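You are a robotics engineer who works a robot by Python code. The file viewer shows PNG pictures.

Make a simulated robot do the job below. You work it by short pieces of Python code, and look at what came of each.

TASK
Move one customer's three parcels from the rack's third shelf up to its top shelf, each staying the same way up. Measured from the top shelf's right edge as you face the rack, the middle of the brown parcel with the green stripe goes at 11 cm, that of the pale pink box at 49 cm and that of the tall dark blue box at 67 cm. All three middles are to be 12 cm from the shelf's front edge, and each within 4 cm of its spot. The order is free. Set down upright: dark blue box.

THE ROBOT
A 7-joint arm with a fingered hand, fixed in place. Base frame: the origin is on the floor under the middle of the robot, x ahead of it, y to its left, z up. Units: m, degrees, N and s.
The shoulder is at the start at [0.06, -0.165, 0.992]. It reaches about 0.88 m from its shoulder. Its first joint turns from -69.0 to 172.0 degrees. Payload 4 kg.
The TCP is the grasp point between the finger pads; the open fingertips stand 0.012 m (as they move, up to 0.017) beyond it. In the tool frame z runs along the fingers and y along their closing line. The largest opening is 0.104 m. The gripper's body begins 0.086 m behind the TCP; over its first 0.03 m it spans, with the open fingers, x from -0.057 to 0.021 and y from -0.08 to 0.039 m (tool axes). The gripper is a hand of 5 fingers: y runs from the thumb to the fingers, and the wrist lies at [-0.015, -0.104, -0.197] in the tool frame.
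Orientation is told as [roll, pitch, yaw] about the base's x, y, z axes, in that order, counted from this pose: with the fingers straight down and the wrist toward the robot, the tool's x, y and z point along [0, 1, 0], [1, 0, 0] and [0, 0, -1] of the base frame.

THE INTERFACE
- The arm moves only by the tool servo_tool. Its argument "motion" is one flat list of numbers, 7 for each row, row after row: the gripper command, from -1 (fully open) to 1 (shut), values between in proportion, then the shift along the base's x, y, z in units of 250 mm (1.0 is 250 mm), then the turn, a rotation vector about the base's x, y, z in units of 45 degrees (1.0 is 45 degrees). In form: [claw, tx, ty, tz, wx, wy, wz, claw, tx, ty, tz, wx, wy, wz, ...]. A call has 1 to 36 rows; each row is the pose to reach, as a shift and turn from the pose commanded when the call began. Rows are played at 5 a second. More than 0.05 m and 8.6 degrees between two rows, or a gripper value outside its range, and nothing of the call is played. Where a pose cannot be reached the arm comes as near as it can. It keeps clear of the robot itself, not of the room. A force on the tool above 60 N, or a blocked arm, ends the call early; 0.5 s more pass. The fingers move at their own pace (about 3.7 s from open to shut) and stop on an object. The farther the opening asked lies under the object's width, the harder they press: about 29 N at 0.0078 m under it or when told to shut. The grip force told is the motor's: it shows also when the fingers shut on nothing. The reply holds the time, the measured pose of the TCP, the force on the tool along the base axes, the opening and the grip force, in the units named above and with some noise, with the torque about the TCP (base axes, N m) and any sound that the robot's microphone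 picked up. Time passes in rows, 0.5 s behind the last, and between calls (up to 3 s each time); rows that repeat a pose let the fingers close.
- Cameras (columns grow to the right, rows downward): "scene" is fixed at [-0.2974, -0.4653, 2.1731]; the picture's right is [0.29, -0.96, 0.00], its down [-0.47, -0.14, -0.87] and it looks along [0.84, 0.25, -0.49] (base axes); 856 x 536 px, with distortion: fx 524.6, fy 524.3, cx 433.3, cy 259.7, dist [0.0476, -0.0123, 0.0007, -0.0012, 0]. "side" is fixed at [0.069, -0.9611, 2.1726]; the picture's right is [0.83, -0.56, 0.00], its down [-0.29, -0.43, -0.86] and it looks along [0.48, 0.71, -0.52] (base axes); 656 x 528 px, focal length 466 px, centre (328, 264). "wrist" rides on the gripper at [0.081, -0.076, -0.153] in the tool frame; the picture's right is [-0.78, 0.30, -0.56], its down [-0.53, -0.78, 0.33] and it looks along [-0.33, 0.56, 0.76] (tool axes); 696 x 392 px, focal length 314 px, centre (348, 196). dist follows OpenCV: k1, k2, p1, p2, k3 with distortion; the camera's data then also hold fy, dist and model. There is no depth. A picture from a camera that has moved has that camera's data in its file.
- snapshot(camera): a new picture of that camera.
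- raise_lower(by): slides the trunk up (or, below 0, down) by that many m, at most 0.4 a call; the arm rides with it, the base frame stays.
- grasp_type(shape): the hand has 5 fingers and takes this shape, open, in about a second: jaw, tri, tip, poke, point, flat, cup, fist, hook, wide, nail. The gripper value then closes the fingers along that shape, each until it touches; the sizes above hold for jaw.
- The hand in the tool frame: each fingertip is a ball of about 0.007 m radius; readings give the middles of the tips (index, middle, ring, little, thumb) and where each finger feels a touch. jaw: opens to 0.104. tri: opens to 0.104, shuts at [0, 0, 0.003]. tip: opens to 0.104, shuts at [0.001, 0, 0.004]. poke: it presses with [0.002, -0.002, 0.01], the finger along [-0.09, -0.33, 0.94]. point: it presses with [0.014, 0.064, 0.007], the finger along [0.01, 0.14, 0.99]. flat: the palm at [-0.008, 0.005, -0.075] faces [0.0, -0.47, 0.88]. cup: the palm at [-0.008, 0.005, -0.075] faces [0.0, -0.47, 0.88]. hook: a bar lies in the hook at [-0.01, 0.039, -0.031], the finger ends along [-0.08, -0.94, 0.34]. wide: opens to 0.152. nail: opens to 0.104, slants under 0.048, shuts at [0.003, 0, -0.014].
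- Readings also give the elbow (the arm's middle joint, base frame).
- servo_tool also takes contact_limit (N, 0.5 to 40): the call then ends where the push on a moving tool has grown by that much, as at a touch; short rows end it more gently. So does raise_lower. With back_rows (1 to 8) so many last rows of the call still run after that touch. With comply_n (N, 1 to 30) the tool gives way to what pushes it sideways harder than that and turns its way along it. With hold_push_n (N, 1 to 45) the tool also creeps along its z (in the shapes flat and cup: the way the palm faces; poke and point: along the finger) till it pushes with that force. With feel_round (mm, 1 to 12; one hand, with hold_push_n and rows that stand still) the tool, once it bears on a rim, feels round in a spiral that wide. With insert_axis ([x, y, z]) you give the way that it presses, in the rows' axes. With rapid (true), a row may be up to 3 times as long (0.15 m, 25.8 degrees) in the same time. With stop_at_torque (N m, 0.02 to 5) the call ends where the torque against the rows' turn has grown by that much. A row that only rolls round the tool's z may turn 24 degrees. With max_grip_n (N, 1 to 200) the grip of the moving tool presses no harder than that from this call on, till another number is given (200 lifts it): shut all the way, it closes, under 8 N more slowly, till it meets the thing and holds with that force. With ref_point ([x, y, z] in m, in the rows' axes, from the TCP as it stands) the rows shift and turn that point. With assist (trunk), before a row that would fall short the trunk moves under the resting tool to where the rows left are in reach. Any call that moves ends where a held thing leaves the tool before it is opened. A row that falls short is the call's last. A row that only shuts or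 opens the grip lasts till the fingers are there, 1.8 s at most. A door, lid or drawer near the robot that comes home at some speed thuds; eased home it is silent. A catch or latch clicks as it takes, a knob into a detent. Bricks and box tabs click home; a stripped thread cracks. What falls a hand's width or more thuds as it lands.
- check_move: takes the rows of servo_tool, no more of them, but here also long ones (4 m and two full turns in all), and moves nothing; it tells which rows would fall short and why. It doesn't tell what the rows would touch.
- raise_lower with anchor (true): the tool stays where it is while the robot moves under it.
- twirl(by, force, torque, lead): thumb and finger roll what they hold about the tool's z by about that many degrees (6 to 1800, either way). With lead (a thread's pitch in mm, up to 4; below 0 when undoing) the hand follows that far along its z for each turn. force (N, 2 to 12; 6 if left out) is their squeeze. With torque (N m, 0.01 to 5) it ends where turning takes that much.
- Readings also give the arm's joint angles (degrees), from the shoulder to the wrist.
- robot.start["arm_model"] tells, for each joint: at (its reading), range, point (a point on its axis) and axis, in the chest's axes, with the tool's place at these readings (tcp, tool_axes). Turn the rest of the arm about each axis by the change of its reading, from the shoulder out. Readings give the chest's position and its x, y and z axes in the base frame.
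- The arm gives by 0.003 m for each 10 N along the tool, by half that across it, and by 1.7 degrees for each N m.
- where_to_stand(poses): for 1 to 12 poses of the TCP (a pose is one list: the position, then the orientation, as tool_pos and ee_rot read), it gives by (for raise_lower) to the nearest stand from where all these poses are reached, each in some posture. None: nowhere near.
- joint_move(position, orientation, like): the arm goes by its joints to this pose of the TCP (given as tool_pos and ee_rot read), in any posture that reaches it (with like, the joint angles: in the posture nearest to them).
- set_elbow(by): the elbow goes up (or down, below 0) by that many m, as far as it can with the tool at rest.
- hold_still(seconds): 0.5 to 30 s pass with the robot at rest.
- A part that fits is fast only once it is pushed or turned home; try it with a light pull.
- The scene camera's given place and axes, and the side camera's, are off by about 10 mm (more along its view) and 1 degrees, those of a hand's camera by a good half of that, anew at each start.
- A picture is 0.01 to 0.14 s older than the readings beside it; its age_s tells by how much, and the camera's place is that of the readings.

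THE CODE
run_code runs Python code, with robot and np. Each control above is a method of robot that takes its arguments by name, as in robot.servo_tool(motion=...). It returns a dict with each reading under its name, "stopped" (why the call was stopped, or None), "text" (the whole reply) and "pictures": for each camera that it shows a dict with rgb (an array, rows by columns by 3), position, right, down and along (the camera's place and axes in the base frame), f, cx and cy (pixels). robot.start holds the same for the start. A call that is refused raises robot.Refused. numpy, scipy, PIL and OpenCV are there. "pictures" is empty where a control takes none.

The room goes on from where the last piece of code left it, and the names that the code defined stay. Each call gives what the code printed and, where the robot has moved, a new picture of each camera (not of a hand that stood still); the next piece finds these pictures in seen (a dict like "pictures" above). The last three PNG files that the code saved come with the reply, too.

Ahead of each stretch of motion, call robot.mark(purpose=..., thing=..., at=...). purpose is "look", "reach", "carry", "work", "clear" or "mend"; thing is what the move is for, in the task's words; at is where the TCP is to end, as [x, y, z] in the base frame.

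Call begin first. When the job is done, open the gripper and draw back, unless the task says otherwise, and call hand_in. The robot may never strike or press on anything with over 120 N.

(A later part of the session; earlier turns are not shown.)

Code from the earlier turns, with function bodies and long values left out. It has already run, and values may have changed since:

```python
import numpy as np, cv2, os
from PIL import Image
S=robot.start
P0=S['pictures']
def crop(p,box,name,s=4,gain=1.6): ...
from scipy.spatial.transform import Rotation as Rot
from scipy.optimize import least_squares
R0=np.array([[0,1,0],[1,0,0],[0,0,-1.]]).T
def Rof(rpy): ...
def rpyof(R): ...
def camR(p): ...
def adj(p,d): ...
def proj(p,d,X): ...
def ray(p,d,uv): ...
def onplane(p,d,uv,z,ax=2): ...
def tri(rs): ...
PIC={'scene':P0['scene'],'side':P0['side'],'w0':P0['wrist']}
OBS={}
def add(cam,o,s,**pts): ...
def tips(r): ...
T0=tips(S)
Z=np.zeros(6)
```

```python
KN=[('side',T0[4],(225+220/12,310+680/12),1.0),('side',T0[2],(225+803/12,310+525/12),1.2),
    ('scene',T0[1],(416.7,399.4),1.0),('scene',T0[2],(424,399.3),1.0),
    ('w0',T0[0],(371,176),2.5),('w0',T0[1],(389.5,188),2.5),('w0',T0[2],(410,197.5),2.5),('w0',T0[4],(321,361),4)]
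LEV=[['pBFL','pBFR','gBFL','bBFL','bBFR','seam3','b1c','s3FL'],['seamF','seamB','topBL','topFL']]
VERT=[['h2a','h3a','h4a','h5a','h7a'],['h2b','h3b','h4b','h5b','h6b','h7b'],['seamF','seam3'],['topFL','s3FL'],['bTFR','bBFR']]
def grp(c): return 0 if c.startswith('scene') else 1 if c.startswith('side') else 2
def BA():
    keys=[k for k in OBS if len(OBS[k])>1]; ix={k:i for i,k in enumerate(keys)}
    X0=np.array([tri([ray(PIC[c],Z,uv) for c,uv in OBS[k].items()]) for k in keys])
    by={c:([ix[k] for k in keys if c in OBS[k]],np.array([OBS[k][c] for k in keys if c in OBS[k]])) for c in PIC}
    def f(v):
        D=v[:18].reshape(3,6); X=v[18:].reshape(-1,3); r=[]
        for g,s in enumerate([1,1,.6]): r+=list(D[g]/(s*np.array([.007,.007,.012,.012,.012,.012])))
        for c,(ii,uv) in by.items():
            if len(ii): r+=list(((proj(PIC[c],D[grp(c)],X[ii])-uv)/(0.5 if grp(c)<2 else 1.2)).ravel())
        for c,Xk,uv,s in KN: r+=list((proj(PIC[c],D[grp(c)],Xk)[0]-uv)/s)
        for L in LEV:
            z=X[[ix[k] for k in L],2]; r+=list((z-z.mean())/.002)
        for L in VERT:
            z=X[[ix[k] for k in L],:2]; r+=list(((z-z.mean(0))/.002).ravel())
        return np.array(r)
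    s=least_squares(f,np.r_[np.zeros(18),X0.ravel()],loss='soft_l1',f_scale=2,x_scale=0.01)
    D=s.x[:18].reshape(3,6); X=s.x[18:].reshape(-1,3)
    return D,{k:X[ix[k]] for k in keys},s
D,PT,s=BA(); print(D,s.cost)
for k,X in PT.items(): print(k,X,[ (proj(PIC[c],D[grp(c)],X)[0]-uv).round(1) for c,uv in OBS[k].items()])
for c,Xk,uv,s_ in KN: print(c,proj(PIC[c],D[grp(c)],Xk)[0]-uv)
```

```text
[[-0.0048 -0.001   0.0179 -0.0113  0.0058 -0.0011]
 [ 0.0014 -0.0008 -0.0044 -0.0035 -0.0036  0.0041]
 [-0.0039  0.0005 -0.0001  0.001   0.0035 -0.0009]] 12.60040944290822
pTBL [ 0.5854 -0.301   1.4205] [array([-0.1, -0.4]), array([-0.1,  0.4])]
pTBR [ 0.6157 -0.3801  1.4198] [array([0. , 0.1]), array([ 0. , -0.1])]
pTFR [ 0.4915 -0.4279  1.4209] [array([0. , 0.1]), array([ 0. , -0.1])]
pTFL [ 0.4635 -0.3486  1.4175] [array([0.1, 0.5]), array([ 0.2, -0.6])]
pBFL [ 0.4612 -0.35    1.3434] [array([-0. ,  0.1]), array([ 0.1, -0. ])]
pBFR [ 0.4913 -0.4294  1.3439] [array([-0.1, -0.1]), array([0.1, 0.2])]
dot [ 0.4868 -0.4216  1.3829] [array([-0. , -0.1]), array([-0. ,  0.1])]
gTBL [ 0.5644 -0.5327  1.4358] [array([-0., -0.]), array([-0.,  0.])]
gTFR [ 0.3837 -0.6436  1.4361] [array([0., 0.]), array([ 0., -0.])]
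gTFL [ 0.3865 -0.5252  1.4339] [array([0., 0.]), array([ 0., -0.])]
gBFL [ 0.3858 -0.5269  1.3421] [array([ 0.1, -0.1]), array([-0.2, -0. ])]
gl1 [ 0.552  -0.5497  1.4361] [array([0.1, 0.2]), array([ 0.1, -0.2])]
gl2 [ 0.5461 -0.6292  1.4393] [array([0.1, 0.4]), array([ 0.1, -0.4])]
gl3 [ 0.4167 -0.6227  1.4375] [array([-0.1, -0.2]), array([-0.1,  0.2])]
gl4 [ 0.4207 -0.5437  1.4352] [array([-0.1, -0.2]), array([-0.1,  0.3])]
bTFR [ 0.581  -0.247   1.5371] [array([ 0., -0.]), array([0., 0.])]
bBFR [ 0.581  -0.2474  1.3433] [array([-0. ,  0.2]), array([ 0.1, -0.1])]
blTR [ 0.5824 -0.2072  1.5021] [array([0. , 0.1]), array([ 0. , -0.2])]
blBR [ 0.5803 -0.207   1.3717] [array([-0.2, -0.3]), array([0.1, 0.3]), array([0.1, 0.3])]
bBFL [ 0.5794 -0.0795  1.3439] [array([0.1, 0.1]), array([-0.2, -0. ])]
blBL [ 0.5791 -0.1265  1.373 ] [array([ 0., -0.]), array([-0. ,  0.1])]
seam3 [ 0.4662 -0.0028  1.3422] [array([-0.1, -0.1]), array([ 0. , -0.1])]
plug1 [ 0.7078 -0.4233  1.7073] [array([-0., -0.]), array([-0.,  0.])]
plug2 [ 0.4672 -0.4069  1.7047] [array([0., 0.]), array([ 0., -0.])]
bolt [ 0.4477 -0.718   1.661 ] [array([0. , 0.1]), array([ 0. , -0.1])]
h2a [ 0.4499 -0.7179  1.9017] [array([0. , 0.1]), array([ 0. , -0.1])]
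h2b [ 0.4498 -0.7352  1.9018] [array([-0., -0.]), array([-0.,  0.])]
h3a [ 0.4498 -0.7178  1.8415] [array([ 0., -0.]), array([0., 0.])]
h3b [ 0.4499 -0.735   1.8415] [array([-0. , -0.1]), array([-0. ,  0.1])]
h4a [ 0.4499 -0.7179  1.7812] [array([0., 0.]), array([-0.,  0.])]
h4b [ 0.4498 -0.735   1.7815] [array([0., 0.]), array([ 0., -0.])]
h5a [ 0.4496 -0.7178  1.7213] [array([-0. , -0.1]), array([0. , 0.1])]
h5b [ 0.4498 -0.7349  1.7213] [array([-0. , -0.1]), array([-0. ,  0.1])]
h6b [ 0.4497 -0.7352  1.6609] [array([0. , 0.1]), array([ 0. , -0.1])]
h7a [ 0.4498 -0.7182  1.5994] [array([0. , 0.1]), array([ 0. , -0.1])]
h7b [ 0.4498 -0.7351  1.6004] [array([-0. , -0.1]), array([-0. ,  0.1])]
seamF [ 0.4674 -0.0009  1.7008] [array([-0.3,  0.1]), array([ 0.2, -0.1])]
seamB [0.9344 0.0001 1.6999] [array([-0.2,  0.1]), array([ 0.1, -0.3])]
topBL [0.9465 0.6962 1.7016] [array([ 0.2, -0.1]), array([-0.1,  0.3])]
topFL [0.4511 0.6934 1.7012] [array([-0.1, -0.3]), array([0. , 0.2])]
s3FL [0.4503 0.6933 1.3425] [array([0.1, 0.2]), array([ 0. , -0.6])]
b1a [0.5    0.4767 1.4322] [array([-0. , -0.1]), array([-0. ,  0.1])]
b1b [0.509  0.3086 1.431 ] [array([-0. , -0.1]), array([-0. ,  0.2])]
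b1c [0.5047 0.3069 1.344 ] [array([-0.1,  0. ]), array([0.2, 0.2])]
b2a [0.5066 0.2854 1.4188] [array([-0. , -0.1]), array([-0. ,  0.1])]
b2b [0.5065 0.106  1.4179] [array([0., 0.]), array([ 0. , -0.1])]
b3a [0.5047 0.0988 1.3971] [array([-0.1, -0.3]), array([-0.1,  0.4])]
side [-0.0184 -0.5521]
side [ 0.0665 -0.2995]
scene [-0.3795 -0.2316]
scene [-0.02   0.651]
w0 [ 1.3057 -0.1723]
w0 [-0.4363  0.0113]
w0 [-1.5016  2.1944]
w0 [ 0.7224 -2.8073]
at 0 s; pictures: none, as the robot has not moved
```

```python
sc,sd,w0=PIC['scene'],PIC['side'],PIC['w0']
def cp(o,s,X,Y): return (o[0]+X/s,o[1]+Y/s)
ZT,Z3=1.701,1.343
for n,q in dict(BR=(917,138),FR=(1075,618),mid=(975,325),beamFR=(1090,645),ph1=(133,287),ph2=(282,298),ph3=(263,467),ph4=(95,450),cab1=(671,345),cab2=(620,402),cab3=(500,447),cab4=(400,503),cab5=(620,292)).items():
    print(n,onplane(sc,D[0],cp((470,170),4,*q),ZT))
print('beam bottom',onplane(sc,D[0],cp((470,170),4,1052,747),0.45,0),onplane(sc,D[0],cp((470,170),4,10,571),0.45,0))
print('side right edge',onplane(sd,D[1],cp((420,170),3,280,587),ZT),onplane(sd,D[1],cp((420,170),3,645,358),ZT))
print('post',[onplane(sd,D[1],cp((420,170),3,*q),0.45,0) for q in [(234,69),(358,118),(105,700)]],onplane(sd,D[1],cp((420,170),3,414,97),-0.755,1))
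print('brace',[onplane(sd,D[1],cp((420,170),3,*q),-0.755,1) for q in [(307,425),(229,718)]])
print('blue TFL',onplane(sc,D[0],cp((360,270),4,97,153),0.58,0),'BBR',onplane(sc,D[0],cp((360,270),4,447,365),Z3))
print('brown TBR',onplane(sc,D[0],cp((360,270),4,1211,547),1.436),'BFR',onplane(sc,D[0],cp((360,270),4,1187,1005),Z3))
print('neigh BFR',onplane(w0,D[2],(497/2,233/2),Z3),onplane(w0,D[2],(544/2,150/2),1.398),onplane(w0,D[2],(655/2,0),1.398))
print('neigh back',onplane(sc,D[0],cp((0,130),3.5,1207,627),1.398))
crop(sc,(370,285,490,405),'a.png',9,2.5)
crop(sd,(285,275,395,385),'b.png',9,2.5)
```

```text
BR [ 0.9512 -0.7047  1.701 ]
FR [ 0.4683 -0.6999  1.701 ]
mid [ 0.7133 -0.701   1.701 ]
beamFR [ 0.4514 -0.7017  1.701 ]
ph1 [ 0.6411 -0.3165  1.701 ]
ph2 [ 0.6498 -0.388   1.701 ]
ph3 [ 0.4892 -0.3992  1.701 ]
ph4 [ 0.4826 -0.3288  1.701 ]
cab1 [ 0.6523 -0.5657  1.701 ]
cab2 [ 0.5897 -0.5426  1.701 ]
cab3 [ 0.5346 -0.4936  1.701 ]
cab4 [ 0.477  -0.4562  1.701 ]
cab5 [ 0.7028 -0.5441  1.701 ]
beam bottom [ 0.45   -0.7001  1.6547] [ 0.45   -0.3007  1.6545]
side right edge [ 0.5766 -0.6996  1.701 ] [ 0.9294 -0.6969  1.701 ]
post [array([ 0.45  , -0.7026,  1.9993]), array([ 0.45  , -0.749 ,  1.9992]), array([ 0.45  , -0.7034,  1.7038])] [ 0.4677 -0.755   2.0041]
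brace [array([ 0.4579, -0.755 ,  1.8827]), array([ 0.4596, -0.755 ,  1.7347])]
blue TFL [ 0.58   -0.0809  1.5379] BBR [ 0.6957 -0.2513  1.343 ]
brown TBR [ 0.5618 -0.6517  1.436 ] BFR [ 0.3822 -0.6457  1.343 ]
neigh BFR [ 0.5045 -0.0754  1.343 ] [ 0.4995 -0.0753  1.398 ] [ 0.6051 -0.0743  1.398 ]
neigh back [0.7396 0.0995 1.398 ]
at 0 s; pictures: a.png, b.png
```

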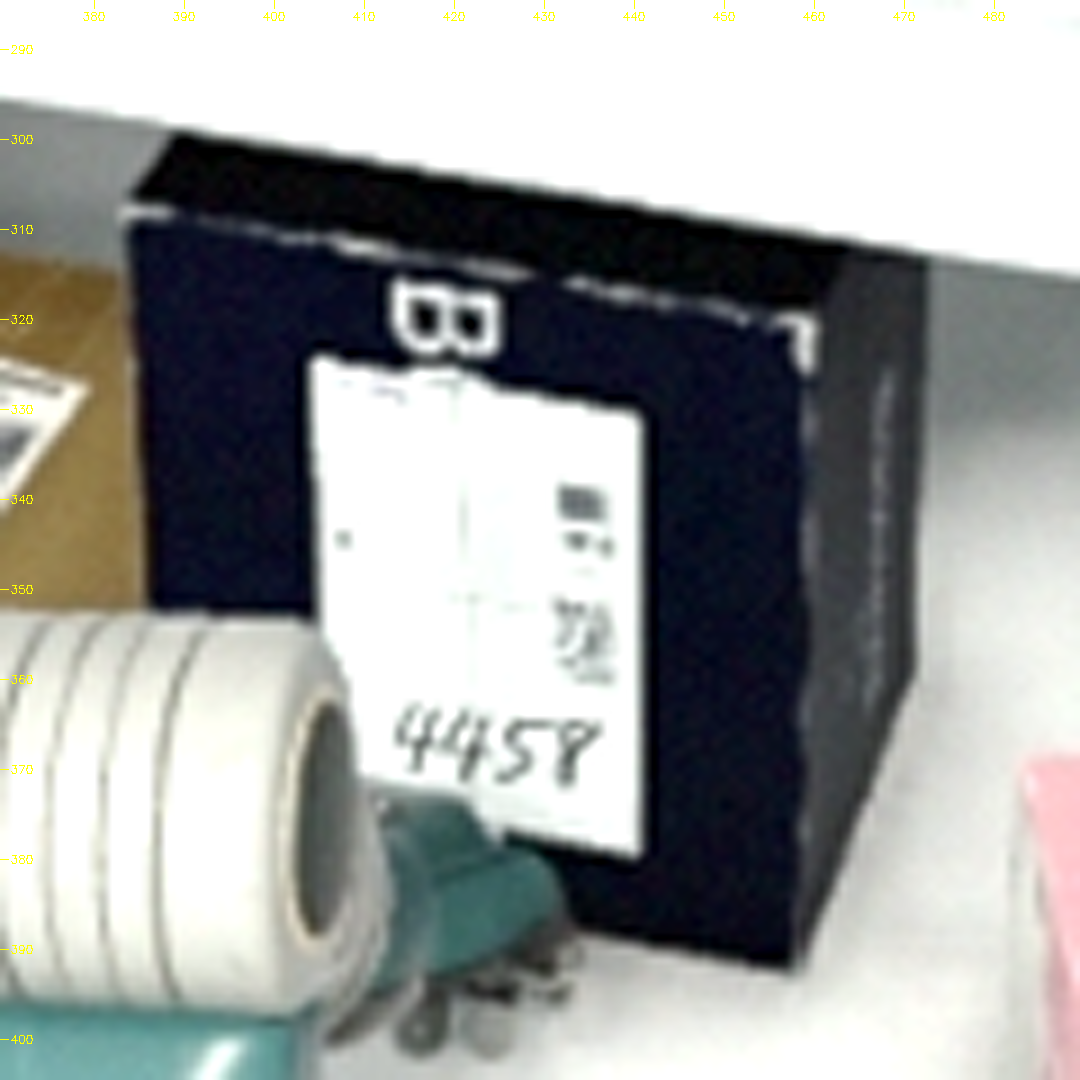

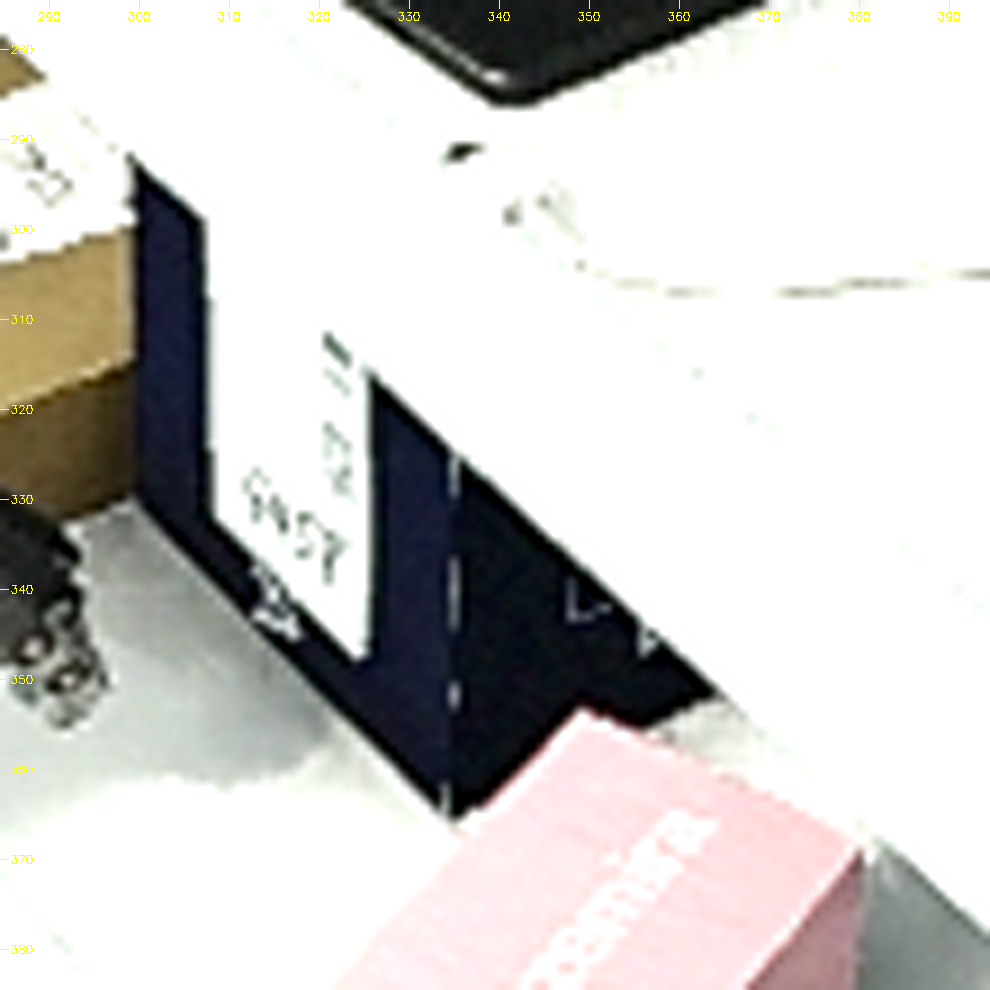

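```python
AM=S['arm_model']; Q0=np.array(AM['at']); RNG=np.array(AM['range']); JP=np.array(AM['point']); JA=np.array(AM['axis']); JA/=np.linalg.norm(JA,axis=1)[:,None]
TR0=np.array(AM['tool_axes']).T
def fk(q,cz):
    R=np.eye(3); t=np.array([0.0015,-0.0012,cz]); pts=[]
    for i in range(7):
        pts.append(R@JP[i]+t)
        Ri=Rot.from_rotvec(JA[i]*np.radians(q[i]-Q0[i])).as_matrix()
        t=t+R@(JP[i]-Ri@JP[i]); R=R@Ri
    return R@np.array(AM['tcp'])+t,R@TR0,np.array(pts)
print(fk(Q0,0.9925))
def ik(p,R,cz,q0,w=1e-4):
    def f(q):
        a,b,_=fk(q,cz); return np.r_[a-p,0.3*Rot.from_matrix(b@R.T).as_rotvec(),w*np.radians(q-q0)]
    s=least_squares(f,np.clip(q0,RNG[:,0]+.01,RNG[:,1]-.01),bounds=(RNG[:,0],RNG[:,1]),max_nfev=60)
    return s.x,np.linalg.norm(s.fun[:6])
def HS(yaw,tilt):
    # handshake: index side up, fingers along yaw, tilted down
    z=np.array([np.cos(np.radians(yaw))*np.cos(np.radians(tilt)),np.sin(np.radians(yaw))*np.cos(np.radians(tilt)),-np.sin(np.radians(tilt))])
    y=np.array([np.sin(np.radians(yaw)),-np.cos(np.radians(yaw)),0]); return np.c_[np.cross(y,z),y,z]
rs=np.random.RandomState(0)
def sols(p,R,cz,n=14):
    out=[]
    for i in range(n):
        q,e=ik(np.array(p),R,cz,rs.uniform(RNG[:,0],RNG[:,1]))
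        if e<1e-3: out.append(q); print('  ',q.round(0),fk(q,cz)[2][3].round(2))
    return out
print('pink'); sols([0.52,-0.372,1.405],HS(21,20),1.25)
print('blue'); sols([0.638,-0.215,1.49],HS(90,10),1.25)
for q in [(80,415),(135,375),(118,425),(100,392),(113,470),(25,452),(60,440),(75,455),(130,430)]: print(q,onplane(sd,D[1],q,0,1))
crop(sd,(0,280,300,528),'a.png',4,1.8)
```

```text
(array([ 0.423 , -0.1673,  1.3995]), array([[ 0.0004,  1.    ,  0.0024],
       [ 1.    , -0.0004, -0.0021],
       [-0.0021,  0.0024, -1.    ]]), array([[ 0.0599, -0.0943,  0.9927],
       [ 0.0599, -0.1643,  0.9928],
       [ 0.0928, -0.1828,  1.0876],
       [ 0.1783, -0.208 ,  1.3092],
       [ 0.2188, -0.2119,  1.4052],
       [ 0.3181, -0.1818,  1.5965],
       [ 0.3513, -0.1819,  1.5527]]))
pink
   [  24.  117.   -1.  119. -116.   49.  -38.] [ 0.01 -0.47  1.4 ]
   [ 23. 109.   6. 119.  62. -57. 137.] [ 0.03 -0.48  1.36]
   [  61.   38.   13.  119.   24. -110.   86.] [ 0.3  -0.38  1.14]
   [  61.   39.   13.  119.   25. -110.   87.] [ 0.3  -0.38  1.14]
   [106. -23.  65. 119. -46. -92.   6.] [ 0.36 -0.05  1.35]
   [  85.   -8.   42.  119.  -27. -109.   28.] [ 0.4  -0.13  1.24]
   [   7.   97.   29.  119. -121.   68.  -50.] [ 0.07 -0.5   1.31]
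   [170. -13. 132. 119. -65. -36. -34.] [ 0.13 -0.1   1.58]
   [  19.  143.  -14.  119. -119.   25.  -18.] [-0.01 -0.37  1.51]
   [  85.   -8.   43.  119.  152.  108. -153.] [ 0.4  -0.13  1.24]
   [  57.   55.    5.  119. -142.  101.  -78.] [ 0.23 -0.45  1.16]
blue
   [ 118.   -4.   89.   59.  155.  113. -172.] [ 0.36 -0.16  1.41]
   [ 92.  44. -33.  59. 108. -74.  50.] [ 0.31 -0.39  1.28]
   [140.   5. 135.  59. 106.  93. 172.] [ 0.29 -0.21  1.5 ]
   [ 90.  41. -26.  59. 102. -77.  51.] [ 0.32 -0.38  1.27]
   [-57. 127.  82.  59. 157. -56.  32.] [ 0.25 -0.42  1.37]
   [ 99.  49. -50.  59. 121. -67.  47.] [ 0.29 -0.41  1.3 ]
   [  95.   46.  -40.   59.  -66.   71. -131.] [ 0.3  -0.4   1.29]
   [145.  11. 147.  59.  93.  86. 170.] [ 0.26 -0.24  1.51]
   [-65. 127.  97.  59. 146. -59.  38.] [ 0.26 -0.42  1.35]
   [ -39.  133.   43.   59.   11.   55. -165.] [ 0.22 -0.4   1.43]
   [  96.    6.   44.   59.   30. -112.   36.] [ 0.39 -0.21  1.3 ]
   [ -37.  135.   38.   59. -164.  -55.   13.] [ 0.22 -0.4   1.44]
   [145.  11. 147.  59.  93.  86. 170.] [ 0.26 -0.24  1.51]
(80, 415) [0.0116 0.     1.2903]
(135, 375) [0.1504 0.     1.3447]
(118, 425) [0.0808 0.     1.209 ]
(100, 392) [0.0668 0.     1.3348]
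(113, 470) [ 0.0361 -0.      1.062 ]
(25, 452) [-0.1156  0.      1.2481]
(60, 440) [-0.0448  0.      1.2399]
(75, 455) [-0.029   0.      1.1726]
(130, 430) [0.1033 0.     1.1748]
at 0 s; pictures: a.png
```

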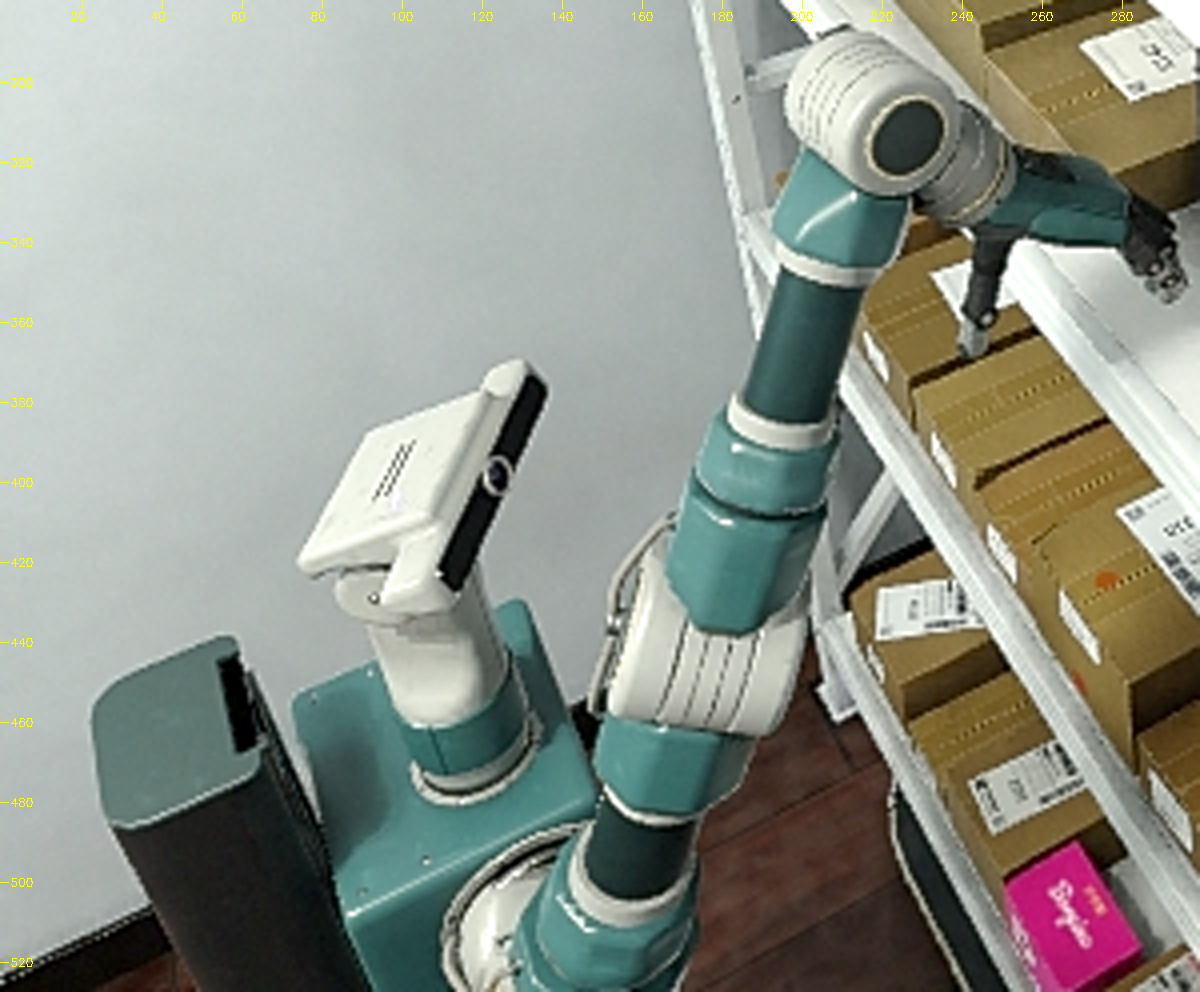

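```python
from scipy.spatial.transform import Slerp
from scipy.ndimage import gaussian_filter1d
last=S
WMAX=0.152
def gv(w): return float(np.clip(1-2*w/WMAX,-1,1))
def cur(): return np.array(last['tool_pos']),Rof(last['ee_rot'])
def path(wps,g0,start=None,dp=0.04,da=7.0,rnd=0.6,ramp=2.0):
    p0,Ra=start if start is not None else cur()
    P=[p0]+[np.array(w[0],float) for w in wps]; Rs=[Ra]+[w[1] for w in wps]; G=[g0]+[w[2] for w in wps]
    t=[0]
    for i in range(1,len(P)):
        k=wps[i-1][3] if len(wps[i-1])>3 else 1
        t.append(t[-1]+max(np.linalg.norm(P[i]-P[i-1])/dp,np.degrees(Rot.from_matrix(Rs[i]@Rs[i-1].T).magnitude())/da,.05)/k)
    T=t[-1]; tt=np.linspace(0,T,600)
    rv=(Slerp(t,Rot.from_matrix(Rs))(tt)*Rot.from_matrix(Ra).inv()).as_rotvec()
    Y=np.c_[np.interp(tt,t,G),np.array([np.interp(tt,t,np.array(P)[:,k]) for k in range(3)]).T-p0,rv]
    if rnd>0 and len(wps)>1:
        E=np.r_[2*Y[0]-Y[:0:-1],Y,2*Y[-1]-Y[-2::-1]]; Y=gaussian_filter1d(E,min(rnd/T*600,120),axis=0)[599:1199]
    n=int(np.ceil(T+ramp)); u=np.linspace(0,n,2000); v=np.clip(np.minimum(u,n-u)/max(ramp,1e-3),0,1); sv=np.cumsum(v); sv=sv/sv[-1]*T
    ts=np.interp(np.arange(1,n+1),u,sv)
    Yr=np.array([np.interp(ts,tt,Y[:,k]) for k in range(7)]).T
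    poses=[(p0+y[1:4],Rot.from_rotvec(y[4:]).as_matrix()@Ra) for y in Yr]
    rows=np.c_[np.clip(Yr[:,0],-1,1),Yr[:,1:4]/.25,np.degrees(Yr[:,4:])/45]
    return rows,poses
def fl(rows): return [float(round(x,5)) for x in np.ravel(rows)]
LOG=[]
def note(r,pr=True):
    global last; last=r; LOG.append(r)
    if pr: print(r['text'])
    return r
def go(rows,**k): return note(robot.servo_tool(motion=fl(rows),**k))
def sim(poses,q=None,cz=None,pr=True):
    q=np.array(last['joint angles']) if q is None else q; cz=last['chest position'][2] if cz is None else cz
    for p,R in poses:
        q,e=ik(p,R,cz,q,2e-3); pts=fk(q,cz)[2]
        if pr: print(p.round(3),q.round(0),'el',pts[3].round(2),'wr',pts[5].round(2),'cam',(p+R@[.081,-.076,-.153]).round(2),round(e,4))
    return q
pc=(PT['pTBL']+PT['pTBR']+PT['pTFL']+PT['pTFR'])/4
ax=(PT['pTBL']+PT['pTBR']-PT['pTFL']-PT['pTFR'])/2; print(pc,np.linalg.norm(ax),np.degrees(np.arctan2(ax[1],ax[0])))
def fw(yaw): return np.array([np.cos(np.radians(yaw)),np.sin(np.radians(yaw)),0])
UP=np.array([0,0,1.])
Rp=HS(21,30); Gp=np.r_[pc[:2],1.399]-0.026*fw(21); Pp=Gp-0.085*Rp[:,2]
print(Gp,Pp)
mid=Slerp([0,1],Rot.from_matrix([cur()[1],Rp]))(0.5).as_matrix()
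rows,poses=path([([0.385,-0.29,1.44],mid,gv(.13)),(Pp,Rp,gv(.12))],-1)
q=sim(poses)
print(robot.check_move(motion=fl(rows)))
```

```text
[ 0.539  -0.3644  1.4197] 0.13200177621310805 21.197754759300828
[ 0.5148 -0.3737  1.399 ] [ 0.4461 -0.4001  1.4415]
[ 0.425 -0.176  1.399] [ 161.   12. -115.   22.  -62.  114. -170.] el [ 0.18 -0.22  1.31] wr [ 0.32 -0.19  1.59] cam [ 0.35 -0.1   1.55] 0.0
[ 0.42  -0.19   1.404] [ 163.   16. -115.   27.  -62.  112. -164.] el [ 0.16 -0.24  1.31] wr [ 0.3  -0.21  1.59] cam [ 0.34 -0.11  1.56] 0.0
[ 0.413 -0.208  1.411] [ 166.   20. -115.   31.  -63.  110. -158.] el [ 0.15 -0.26  1.31] wr [ 0.29 -0.23  1.59] cam [ 0.34 -0.14  1.57] 0.0
[ 0.407 -0.226  1.417] [ 168.   23. -116.   35.  -63.  108. -152.] el [ 0.13 -0.28  1.3 ] wr [ 0.27 -0.25  1.59] cam [ 0.33 -0.16  1.57] 0.0
[ 0.401 -0.244  1.424] [ 170.   26. -116.   38.  -65.  106. -146.] el [ 0.12 -0.3   1.3 ] wr [ 0.25 -0.27  1.59] cam [ 0.32 -0.18  1.58] 0.0
[ 0.395 -0.263  1.43 ] [ 170.   30. -110.   40.  -72.  107. -140.] el [ 0.12 -0.32  1.29] wr [ 0.24 -0.29  1.59] cam [ 0.31 -0.2   1.59] 0.0
[ 0.389 -0.281  1.436] [ 170.   33. -105.   43.  -78.  107. -134.] el [ 0.12 -0.33  1.28] wr [ 0.22 -0.3   1.58] cam [ 0.3  -0.23  1.59] 0.0
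[ 0.391 -0.298  1.44 ] [ 170.   35. -103.   45.  -82.  106. -129.] el [ 0.11 -0.34  1.28] wr [ 0.22 -0.31  1.58] cam [ 0.3  -0.25  1.6 ] 0.0
[ 0.399 -0.315  1.44 ] [ 170.   38. -103.   48.  -84.  104. -123.] el [ 0.11 -0.36  1.27] wr [ 0.22 -0.33  1.57] cam [ 0.31 -0.27  1.6 ] 0.0
[ 0.409 -0.332  1.441] [ 170.   40. -104.   50.  -87.  101. -117.] el [ 0.11 -0.37  1.26] wr [ 0.22 -0.34  1.56] cam [ 0.31 -0.29  1.6 ] 0.0
[ 0.418 -0.349  1.441] [ 170.   42. -104.   52.  -89.   99. -111.] el [ 0.11 -0.38  1.25] wr [ 0.22 -0.35  1.55] cam [ 0.32 -0.31  1.59] 0.0
[ 0.427 -0.366  1.441] [ 170.   44. -105.   54.  -91.   97. -105.] el [ 0.11 -0.39  1.25] wr [ 0.23 -0.35  1.54] cam [ 0.32 -0.33  1.59] 0.0
[ 0.437 -0.383  1.441] [ 170.   45. -106.   56.  -94.   95.  -99.] el [ 0.11 -0.39  1.24] wr [ 0.23 -0.36  1.53] cam [ 0.33 -0.34  1.59] 0.0
[ 0.444 -0.396  1.441] [ 170.   46. -107.   57.  -95.   93.  -94.] el [ 0.11 -0.4   1.24] wr [ 0.24 -0.37  1.53] cam [ 0.33 -0.36  1.59] 0.0
[ 0.446 -0.4    1.442] [ 169.   46. -107.   57.  -96.   93.  -92.] el [ 0.11 -0.4   1.24] wr [ 0.24 -0.37  1.53] cam [ 0.33 -0.36  1.59] 0.0
{'stopped': None, 'text': 'every row is in reach\nfingertips at the last pose, as now bent (base frame): [[0.47, -0.451, 1.446], [0.464, -0.455, 1.43], [0.452, -0.459, 1.418], [0.429, -0.466, 1.414], [0.425, -0.343, 1.441]]', 'every row is in reach': '', 'fingertips at the last pose, as now bent (base frame)': [[0.47, -0.451, 1.446], [0.464, -0.455, 1.43], [0.452, -0.459, 1.418], [0.429, -0.466, 1.414], [0.425, -0.343, 1.441]], 'pictures': {}}
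at 0 s; pictures: scene, wrist, side
```

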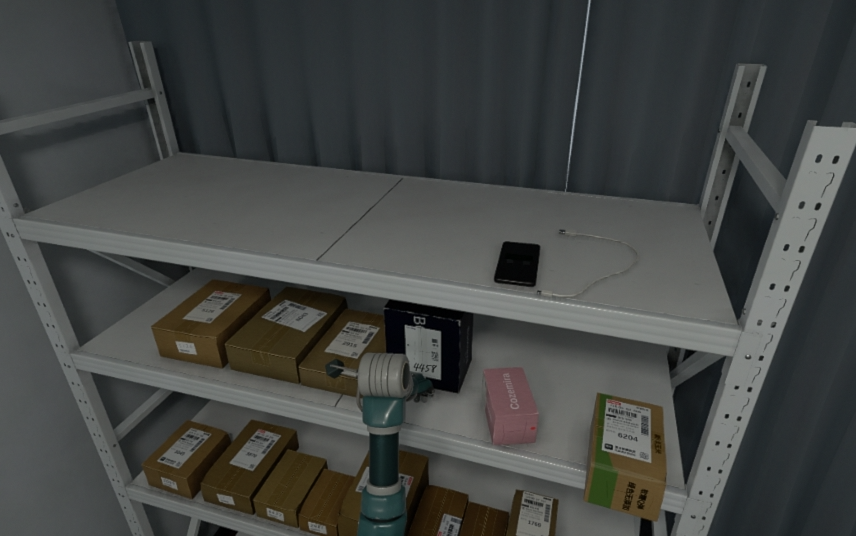

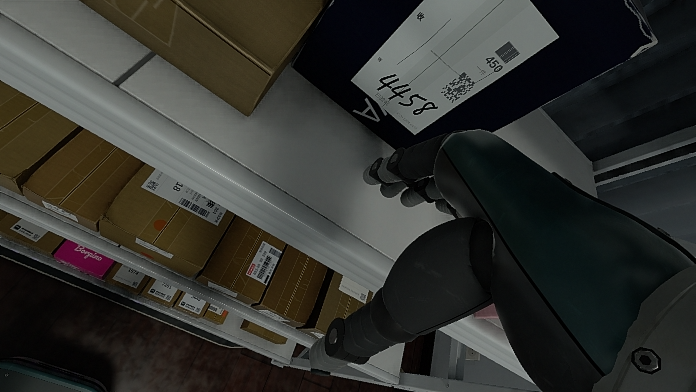

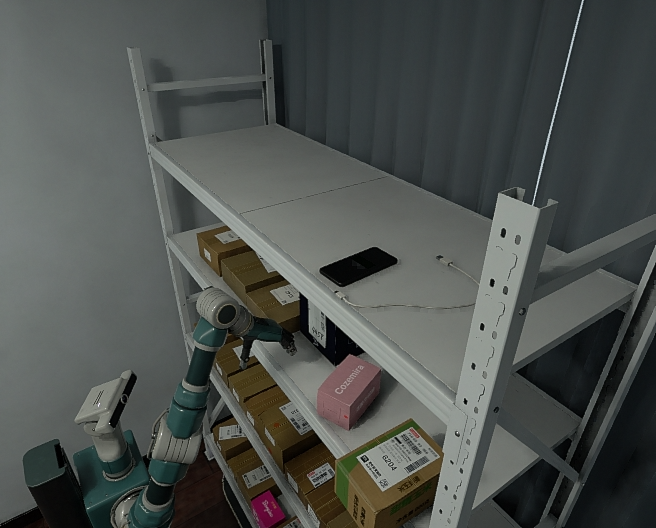

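```python
robot.mark(purpose="reach",thing="pale pink box",at=[float(x) for x in Gp])
note(robot.grasp_type(shape="wide"))
def snap(c): return robot.snapshot(camera=c)['pictures'][c]
def draw(p,d,box,name,s,pts=(),lines=(),gain=1.6):
    crop(p,box,name,s,gain); c=np.array(Image.open(name))
    def m(X): 
        uv=proj(p,d,X)[0]; return (int(round((uv[0]-box[0])*s)),int(round((uv[1]-box[1])*s)))
    for X in pts: cv2.circle(c,m(X),2,(255,0,0),-1)
    for A,B in lines: cv2.line(c,m(A),m(B),(0,255,255),1)
    Image.fromarray(c).save(name)
sw=snap('side'); ww=snap('wrist'); Wd=last
p,R=cur()
def toolplane(pic,d,uv,p,R,xt):
    c,v=ray(pic,d,uv); c=R.T@(c-p); v=R.T@v; return c+v*(xt-c[0])/v[0]
draw(sw,D[1],(215,300,315,385),'a.png',12,tips(last),gain=2)
```

```text
time: 0.9
tool_pos: [0.4262, -0.171, 1.3975]
ee_rot: [0.2, 0.2, 0.0]
contact_force: [0.4, 0.0, 0.9]
torque: [0.01, 0.01, 0.05]
grip_width: 0.1499
grip_force: 0.1
shape: wide
fingertips: [[0.0061, 0.0819, -0.0128], [-0.0112, 0.0801, -0.0116], [-0.0282, 0.079, -0.013], [-0.0453, 0.0745, -0.0332], [-0.0006, -0.0833, -0.0139]]
joint angles: [160.7, 10.5, -114.5, 20.0, -62.0, 115.3, -171.4]
elbow: [0.1767, -0.2062, 1.3081]
trunk travel left (down, up): [-0.487, 0.423]
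chest position: [0.0015, -0.0011, 0.9925]
chest axes: [[1.0, 0.0, -0.0016], [0.0, 1.0, 0.002], [0.0016, -0.002, 1.0]]
at 1 s; pictures: scene, wrist, side, a.png
```

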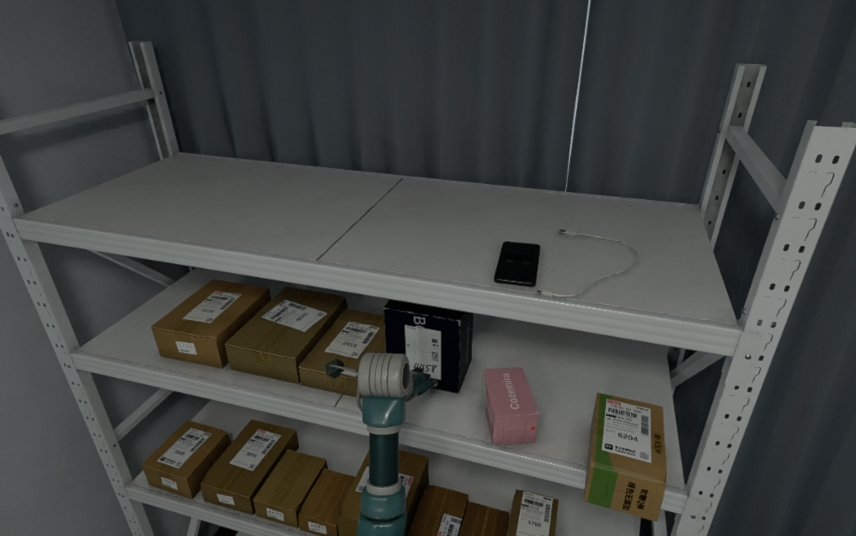

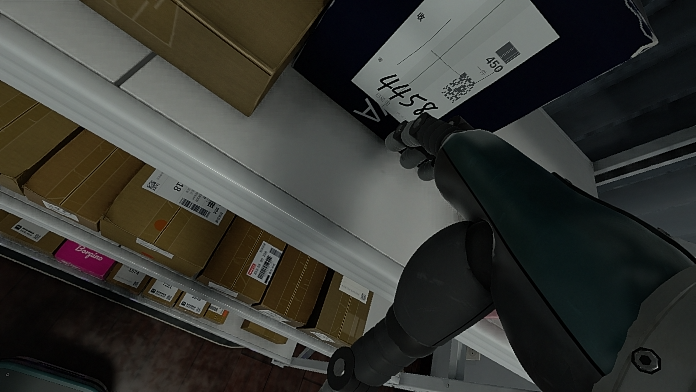

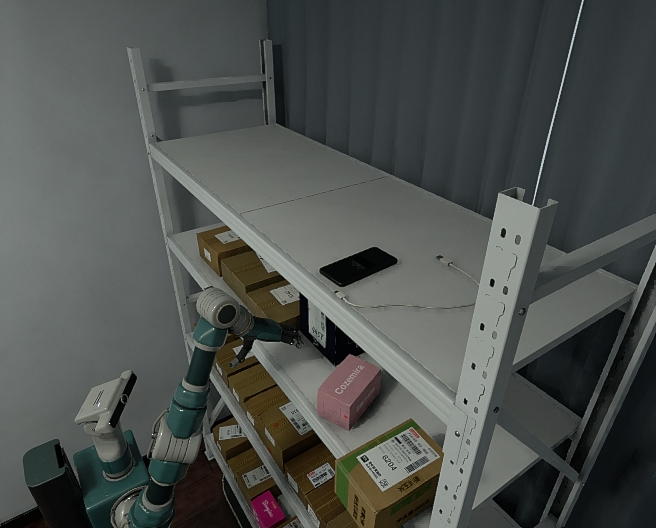

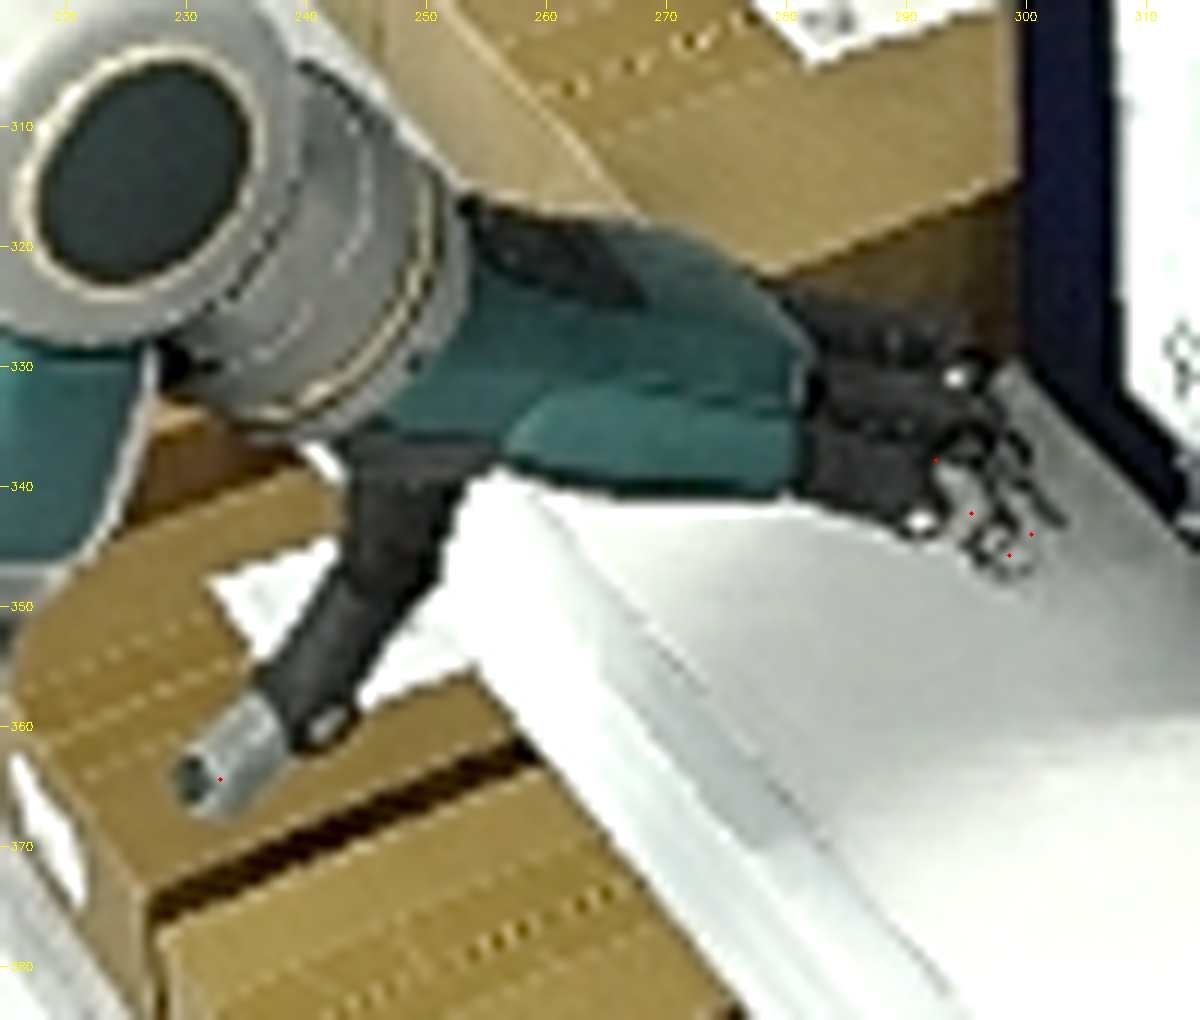

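```python
o=(215,300)
for n,q,xt in [('thIP',(328,724),-.008),('thMCP',(395,570),0),('thMCPin',(445,580),-.002),('thbase in',(470,480),-.003),('litPIP',(920,521),-.052),('litDIP',(997,545),-.052),('palm lit',(790,498),-.05),('palm mid',(620,495),-.055),('pip?',(957,376),-.018)]:
    print(n,toolplane(sw,D[1],cp(o,12,*q),p,R,xt))
o=(225,310)
for n,q,xt in [('thIP',(260,597),-.008),('litPIP',(765,445),-.052),('litDIP',(808,483),-.052)]:
    print('jaw',n,toolplane(sd,D[1],cp(o,12,*q),p,R,xt))
for n,q,xt in [('idxPIP',(791,318),.014),('idxDIP',(753,338),.013),('thIP',(669,672),.009)]:
    print('jaw w',n,toolplane(w0,D[2],cp((0,0),2,*q),p,R,xt))
crop(ww,(300,90,540,392),'a.png',3.5,3)
crop(w0,(300,90,540,392),'b.png',3.5,3)
```

```text
thIP [-0.008  -0.063  -0.0236]
thMCP [ 0.     -0.0428 -0.0472]
thMCPin [-0.002  -0.0335 -0.0416]
thbase in [-0.003  -0.0267 -0.0646]
litPIP [-0.052   0.0455 -0.0552]
litDIP [-0.052   0.0627 -0.0408]
palm lit [-0.05    0.0185 -0.0723]
palm mid [-0.055  -0.0193 -0.0944]
pip? [-0.018   0.074  -0.0554]
jaw thIP [-0.008  -0.0522 -0.0199]
jaw litPIP [-0.052   0.0374 -0.0479]
jaw litDIP [-0.052   0.0466 -0.0336]
jaw w idxPIP [ 0.014   0.0453 -0.0351]
jaw w idxDIP [ 0.013   0.0492 -0.0149]
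jaw w thIP [ 0.009  -0.0521 -0.0201]
at 1 s; pictures: a.png, b.png
```

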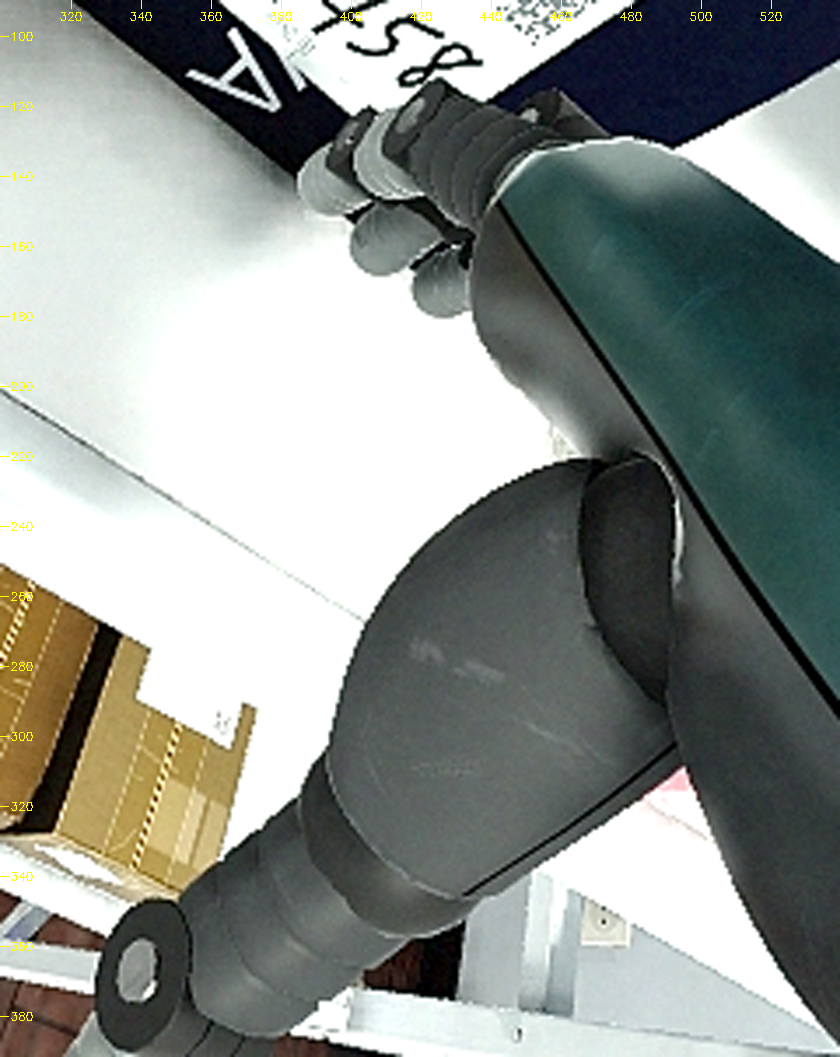

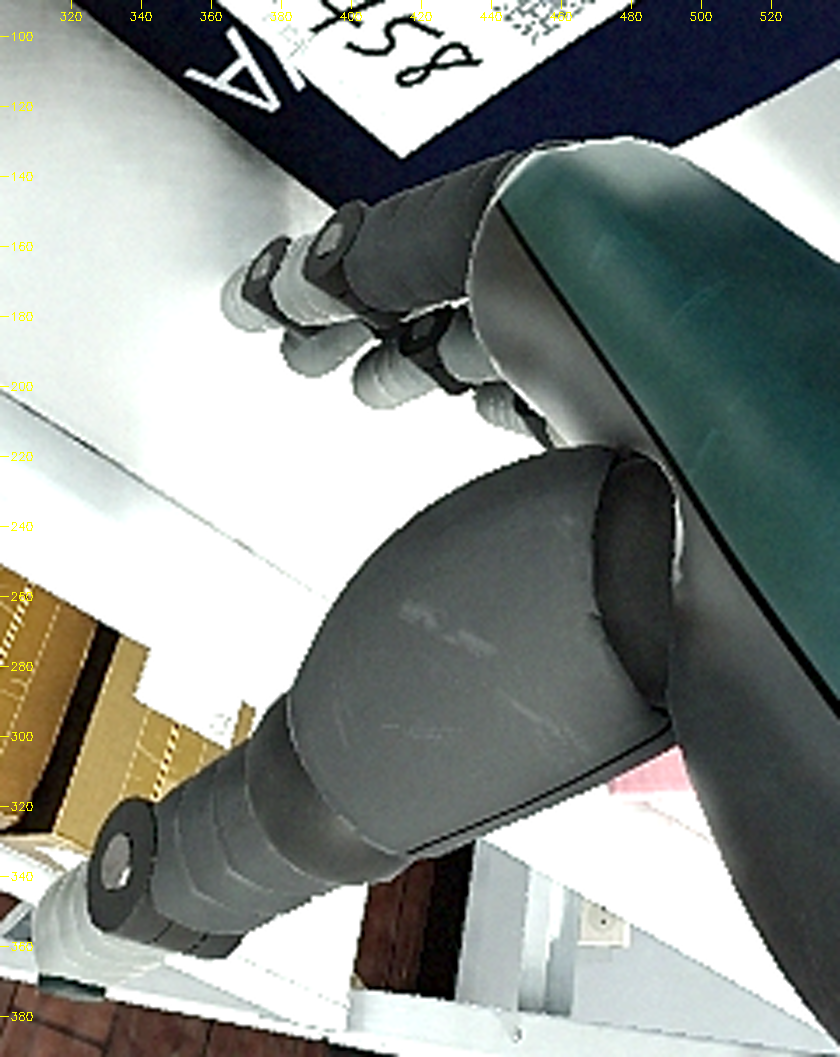

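```python
def hand(w):
    a=(w-0.104)/0.046
    def L(j,k): return np.array(j)+(np.array(k)-np.array(j))*np.array([a,a,max(a,0)**1.5])
    F={'th':([[0,-.036,-.085],[0,-.042,-.047],L([0,-.052,-.02],[0,-.063,-.0236]),L([0,-.0594,.002],[0,-.0833,-.014])],[.017,.011,.009,.0075]),
       'ix':([[.006,.028,-.072],L([.006,.045,-.035],[.006,.056,-.043]),L([.006,.049,-.015],[.006,.068,-.026]),L([.006,.058,.002],[.006,.082,-.013])],[.011,.008,.0075,.007]),
       'mi':([[-.011,.03,-.074],L([-.011,.062,-.042],[-.011,.072,-.055]),L([-.011,.066,-.017],[-.011,.085,-.032]),L([-.011,.059,.0035],[-.011,.080,-.0116])],[.011,.009,.008,.007]),
       'ri':([[-.028,.026,-.074],L([-.028,.052,-.04],[-.028,.063,-.052]),L([-.028,.058,-.018],[-.028,.076,-.032]),L([-.028,.0585,.0005],[-.028,.079,-.013])],[.011,.009,.008,.007]),
       'li':([[-.045,.018,-.079],L([-.045,.0374,-.048],[-.045,.0455,-.055]),L([-.044,.0466,-.0336],[-.045,.0627,-.041]),L([-.043,.057,-.019],[-.045,.0745,-.033])],[.012,.008,.0075,.007]),
       'p1':([[.005,.015,-.085],[.003,-.04,-.12]],[.018,.022]),'p2':([[-.04,.01,-.088],[-.033,-.04,-.12]],[.018,.022]),
       'wr':([[-.015,-.06,-.139],[-.015,-.104,-.197]],[.04,.06]),'cam':([[.086,-.084,-.164],[.02,-.08,-.16]],[.022,.012])}
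    C=[];r=[];N=[]
    for k,(P,rr) in F.items():
        P=np.array(P,float)
        for i in range(len(P)-1):
            for t in np.linspace(0,1,5): C.append(P[i]+(P[i+1]-P[i])*t); r.append(rr[i]+(rr[i+1]-rr[i])*t); N.append(k+str(i))
    return np.array(C),np.array(r),N
def Rz(a): return Rot.from_euler('z',a,degrees=True).as_matrix()
def aabb(x0,x1,y0,y1,z0,z1): return (np.array([x0+x1,y0+y1,z0+z1])/2,np.eye(3),np.abs([x1-x0,y1-y0,z1-z0])/2)
OB={'top':aabb(.45,.95,-.7,.7,1.68,1.701),'beam':aabb(.45,.485,-.7,.7,1.654,1.701),'s3':aabb(.45,.95,-.7,.7,1.296,1.343),
    'post':aabb(.447,.49,-.755,-.70,0,2.0),'brace':aabb(.46,.94,-.745,-.705,1.865,1.90),'nb':aabb(.5,.74,-.075,.1,1.343,1.398),'nb2':aabb(.5,.8,.1,.48,1.343,1.432),
    'phone':aabb(.482,.65,-.40,-.316,1.701,1.712),'s2':aabb(.43,.95,-.7,.7,.93,1.12),
    'pink':(np.r_[pc[:2],1.3815],Rz(21),np.array([.066,.042,.0385])),'brown':(np.array([.474,-.588,1.3895]),Rz(-2.3),np.array([.089,.0595,.0465])),
    'blue':(np.array([.638,-.164,1.44]),Rz(0),np.array([.0585,.084,.097]))}
def sdf(b,X):
    q=np.abs((X-b[0])@b[1])-b[2]; return np.linalg.norm(np.maximum(q,0),axis=1)+np.minimum(q.max(1),0)
def boxpts(b,n=9):
    g=np.linspace(-1,1,n); U=np.array(np.meshgrid(g,g,g)).reshape(3,-1).T; U=U[np.abs(U).max(1)==1]; return b[0]+(U*b[2])@b[1].T
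def edges(b):
    U=np.array([[i,j,k] for i in(-1,1) for j in(-1,1) for k in(-1,1)]); X=b[0]+(U*b[2])@b[1].T
    return [(X[i],X[j]) for i in range(8) for j in range(i) if np.abs(U[i]-U[j]).sum()==2]
def clear(rows,poses,held=None,skip=(),lim=0.06):
    best={}
    for i,(row,(p,R)) in enumerate(zip(rows,poses)):
        C,r,N=hand(max((1-row[0])/2*WMAX,0.084)); X=p+C@R.T
        for k,b in OB.items():
            if k in skip: continue
            d=sdf(b,X)-r; j=d.argmin()
            if d[j]<best.get(k,(9,))[0]: best[k]=(round(float(d[j]),4),i,N[j])
            if held is not None:
                d=sdf(b,p+boxpts(held)@R.T).min()
                if i>1 and d<best.get('H'+k,(9,))[0]: best['H'+k]=(round(float(d),4),i)
    print(len(rows),'rows',{k:v for k,v in best.items() if v[0]<lim})
def sl(A,B,t): return Slerp([0,1],Rot.from_matrix([A,B]))(t).as_matrix()
Rp=HS(21,50); Gp=np.r_[pc[:2],1.402]; Pp=Gp-0.045*fw(21)+0.02*UP
W1=[([0.385,-0.30,1.44],sl(cur()[1],Rp,.6),gv(.135)),(Gp-0.12*fw(21)+0.033*UP,Rp,gv(.125)),(Pp,Rp,gv(.125))]
rows,poses=path(W1,-1); clear(rows,poses); q=sim(poses[::3]+poses[-1:])
r2,p2=path([(Gp,Rp,gv(.12))],gv(.125),start=(Pp,Rp)); clear(r2,p2)
print(robot.check_move(motion=fl(rows))['text'])
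print(robot.where_to_stand(poses=[[0.57,-0.21,1.79]+list(map(float,rpyof(HS(5,50))))])['text'])
```

```text
16 rows {'top': (0.0576, 15, 'cam0'), 'beam': (0.0329, 15, 'cam0'), 's3': (0.0568, 15, 'ri2'), 'pink': (0.0146, 15, 'th1'), 'brown': (0.0416, 12, 'li2')}
[ 0.425 -0.176  1.399] [ 161.   12. -115.   21.  -62.  115. -170.] el [ 0.18 -0.21  1.31] wr [ 0.32 -0.19  1.6 ] cam [ 0.35 -0.1   1.55] 0.0
[ 0.409 -0.225  1.415] [ 166.   19. -118.   29.  -65.  111. -155.] el [ 0.15 -0.26  1.31] wr [ 0.28 -0.24  1.6 ] cam [ 0.34 -0.15  1.57] 0.0
[ 0.392 -0.279  1.433] [ 170.   24. -116.   32.  -74.  111. -141.] el [ 0.12 -0.29  1.3 ] wr [ 0.24 -0.28  1.6 ] cam [ 0.33 -0.21  1.6 ] 0.0
[ 0.401 -0.341  1.438] [ 170.   29. -114.   33.  -84.  108. -128.] el [ 0.12 -0.31  1.29] wr [ 0.24 -0.32  1.59] cam [ 0.34 -0.28  1.6 ] 0.0
[ 0.434 -0.398  1.433] [ 168.   30. -118.   31.  -89.  103. -117.] el [ 0.13 -0.32  1.29] wr [ 0.27 -0.35  1.58] cam [ 0.37 -0.34  1.6 ] 0.0
[ 0.497 -0.381  1.422] [ 160.   26. -117.   24.  -88.   98. -115.] el [ 0.17 -0.29  1.29] wr [ 0.33 -0.33  1.56] cam [ 0.44 -0.32  1.59] 0.0
[ 0.497 -0.381  1.422] [ 160.   26. -117.   24.  -88.   98. -115.] el [ 0.17 -0.29  1.29] wr [ 0.33 -0.33  1.56] cam [ 0.44 -0.32  1.59] 0.0
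4 rows {'top': (0.0589, 0, 'cam0'), 'beam': (0.0336, 0, 'cam0'), 's3': (0.0357, 3, 'ri2'), 'pink': (-0.0078, 3, 'li0')}
every row is in reach
fingertips at the last pose, as now bent (base frame): [[0.52, -0.458, 1.437], [0.51, -0.461, 1.424], [0.496, -0.464, 1.415], [0.469, -0.47, 1.42], [0.457, -0.305, 1.432]]
by: None
at 1 s; pictures: scene, wrist, side
```

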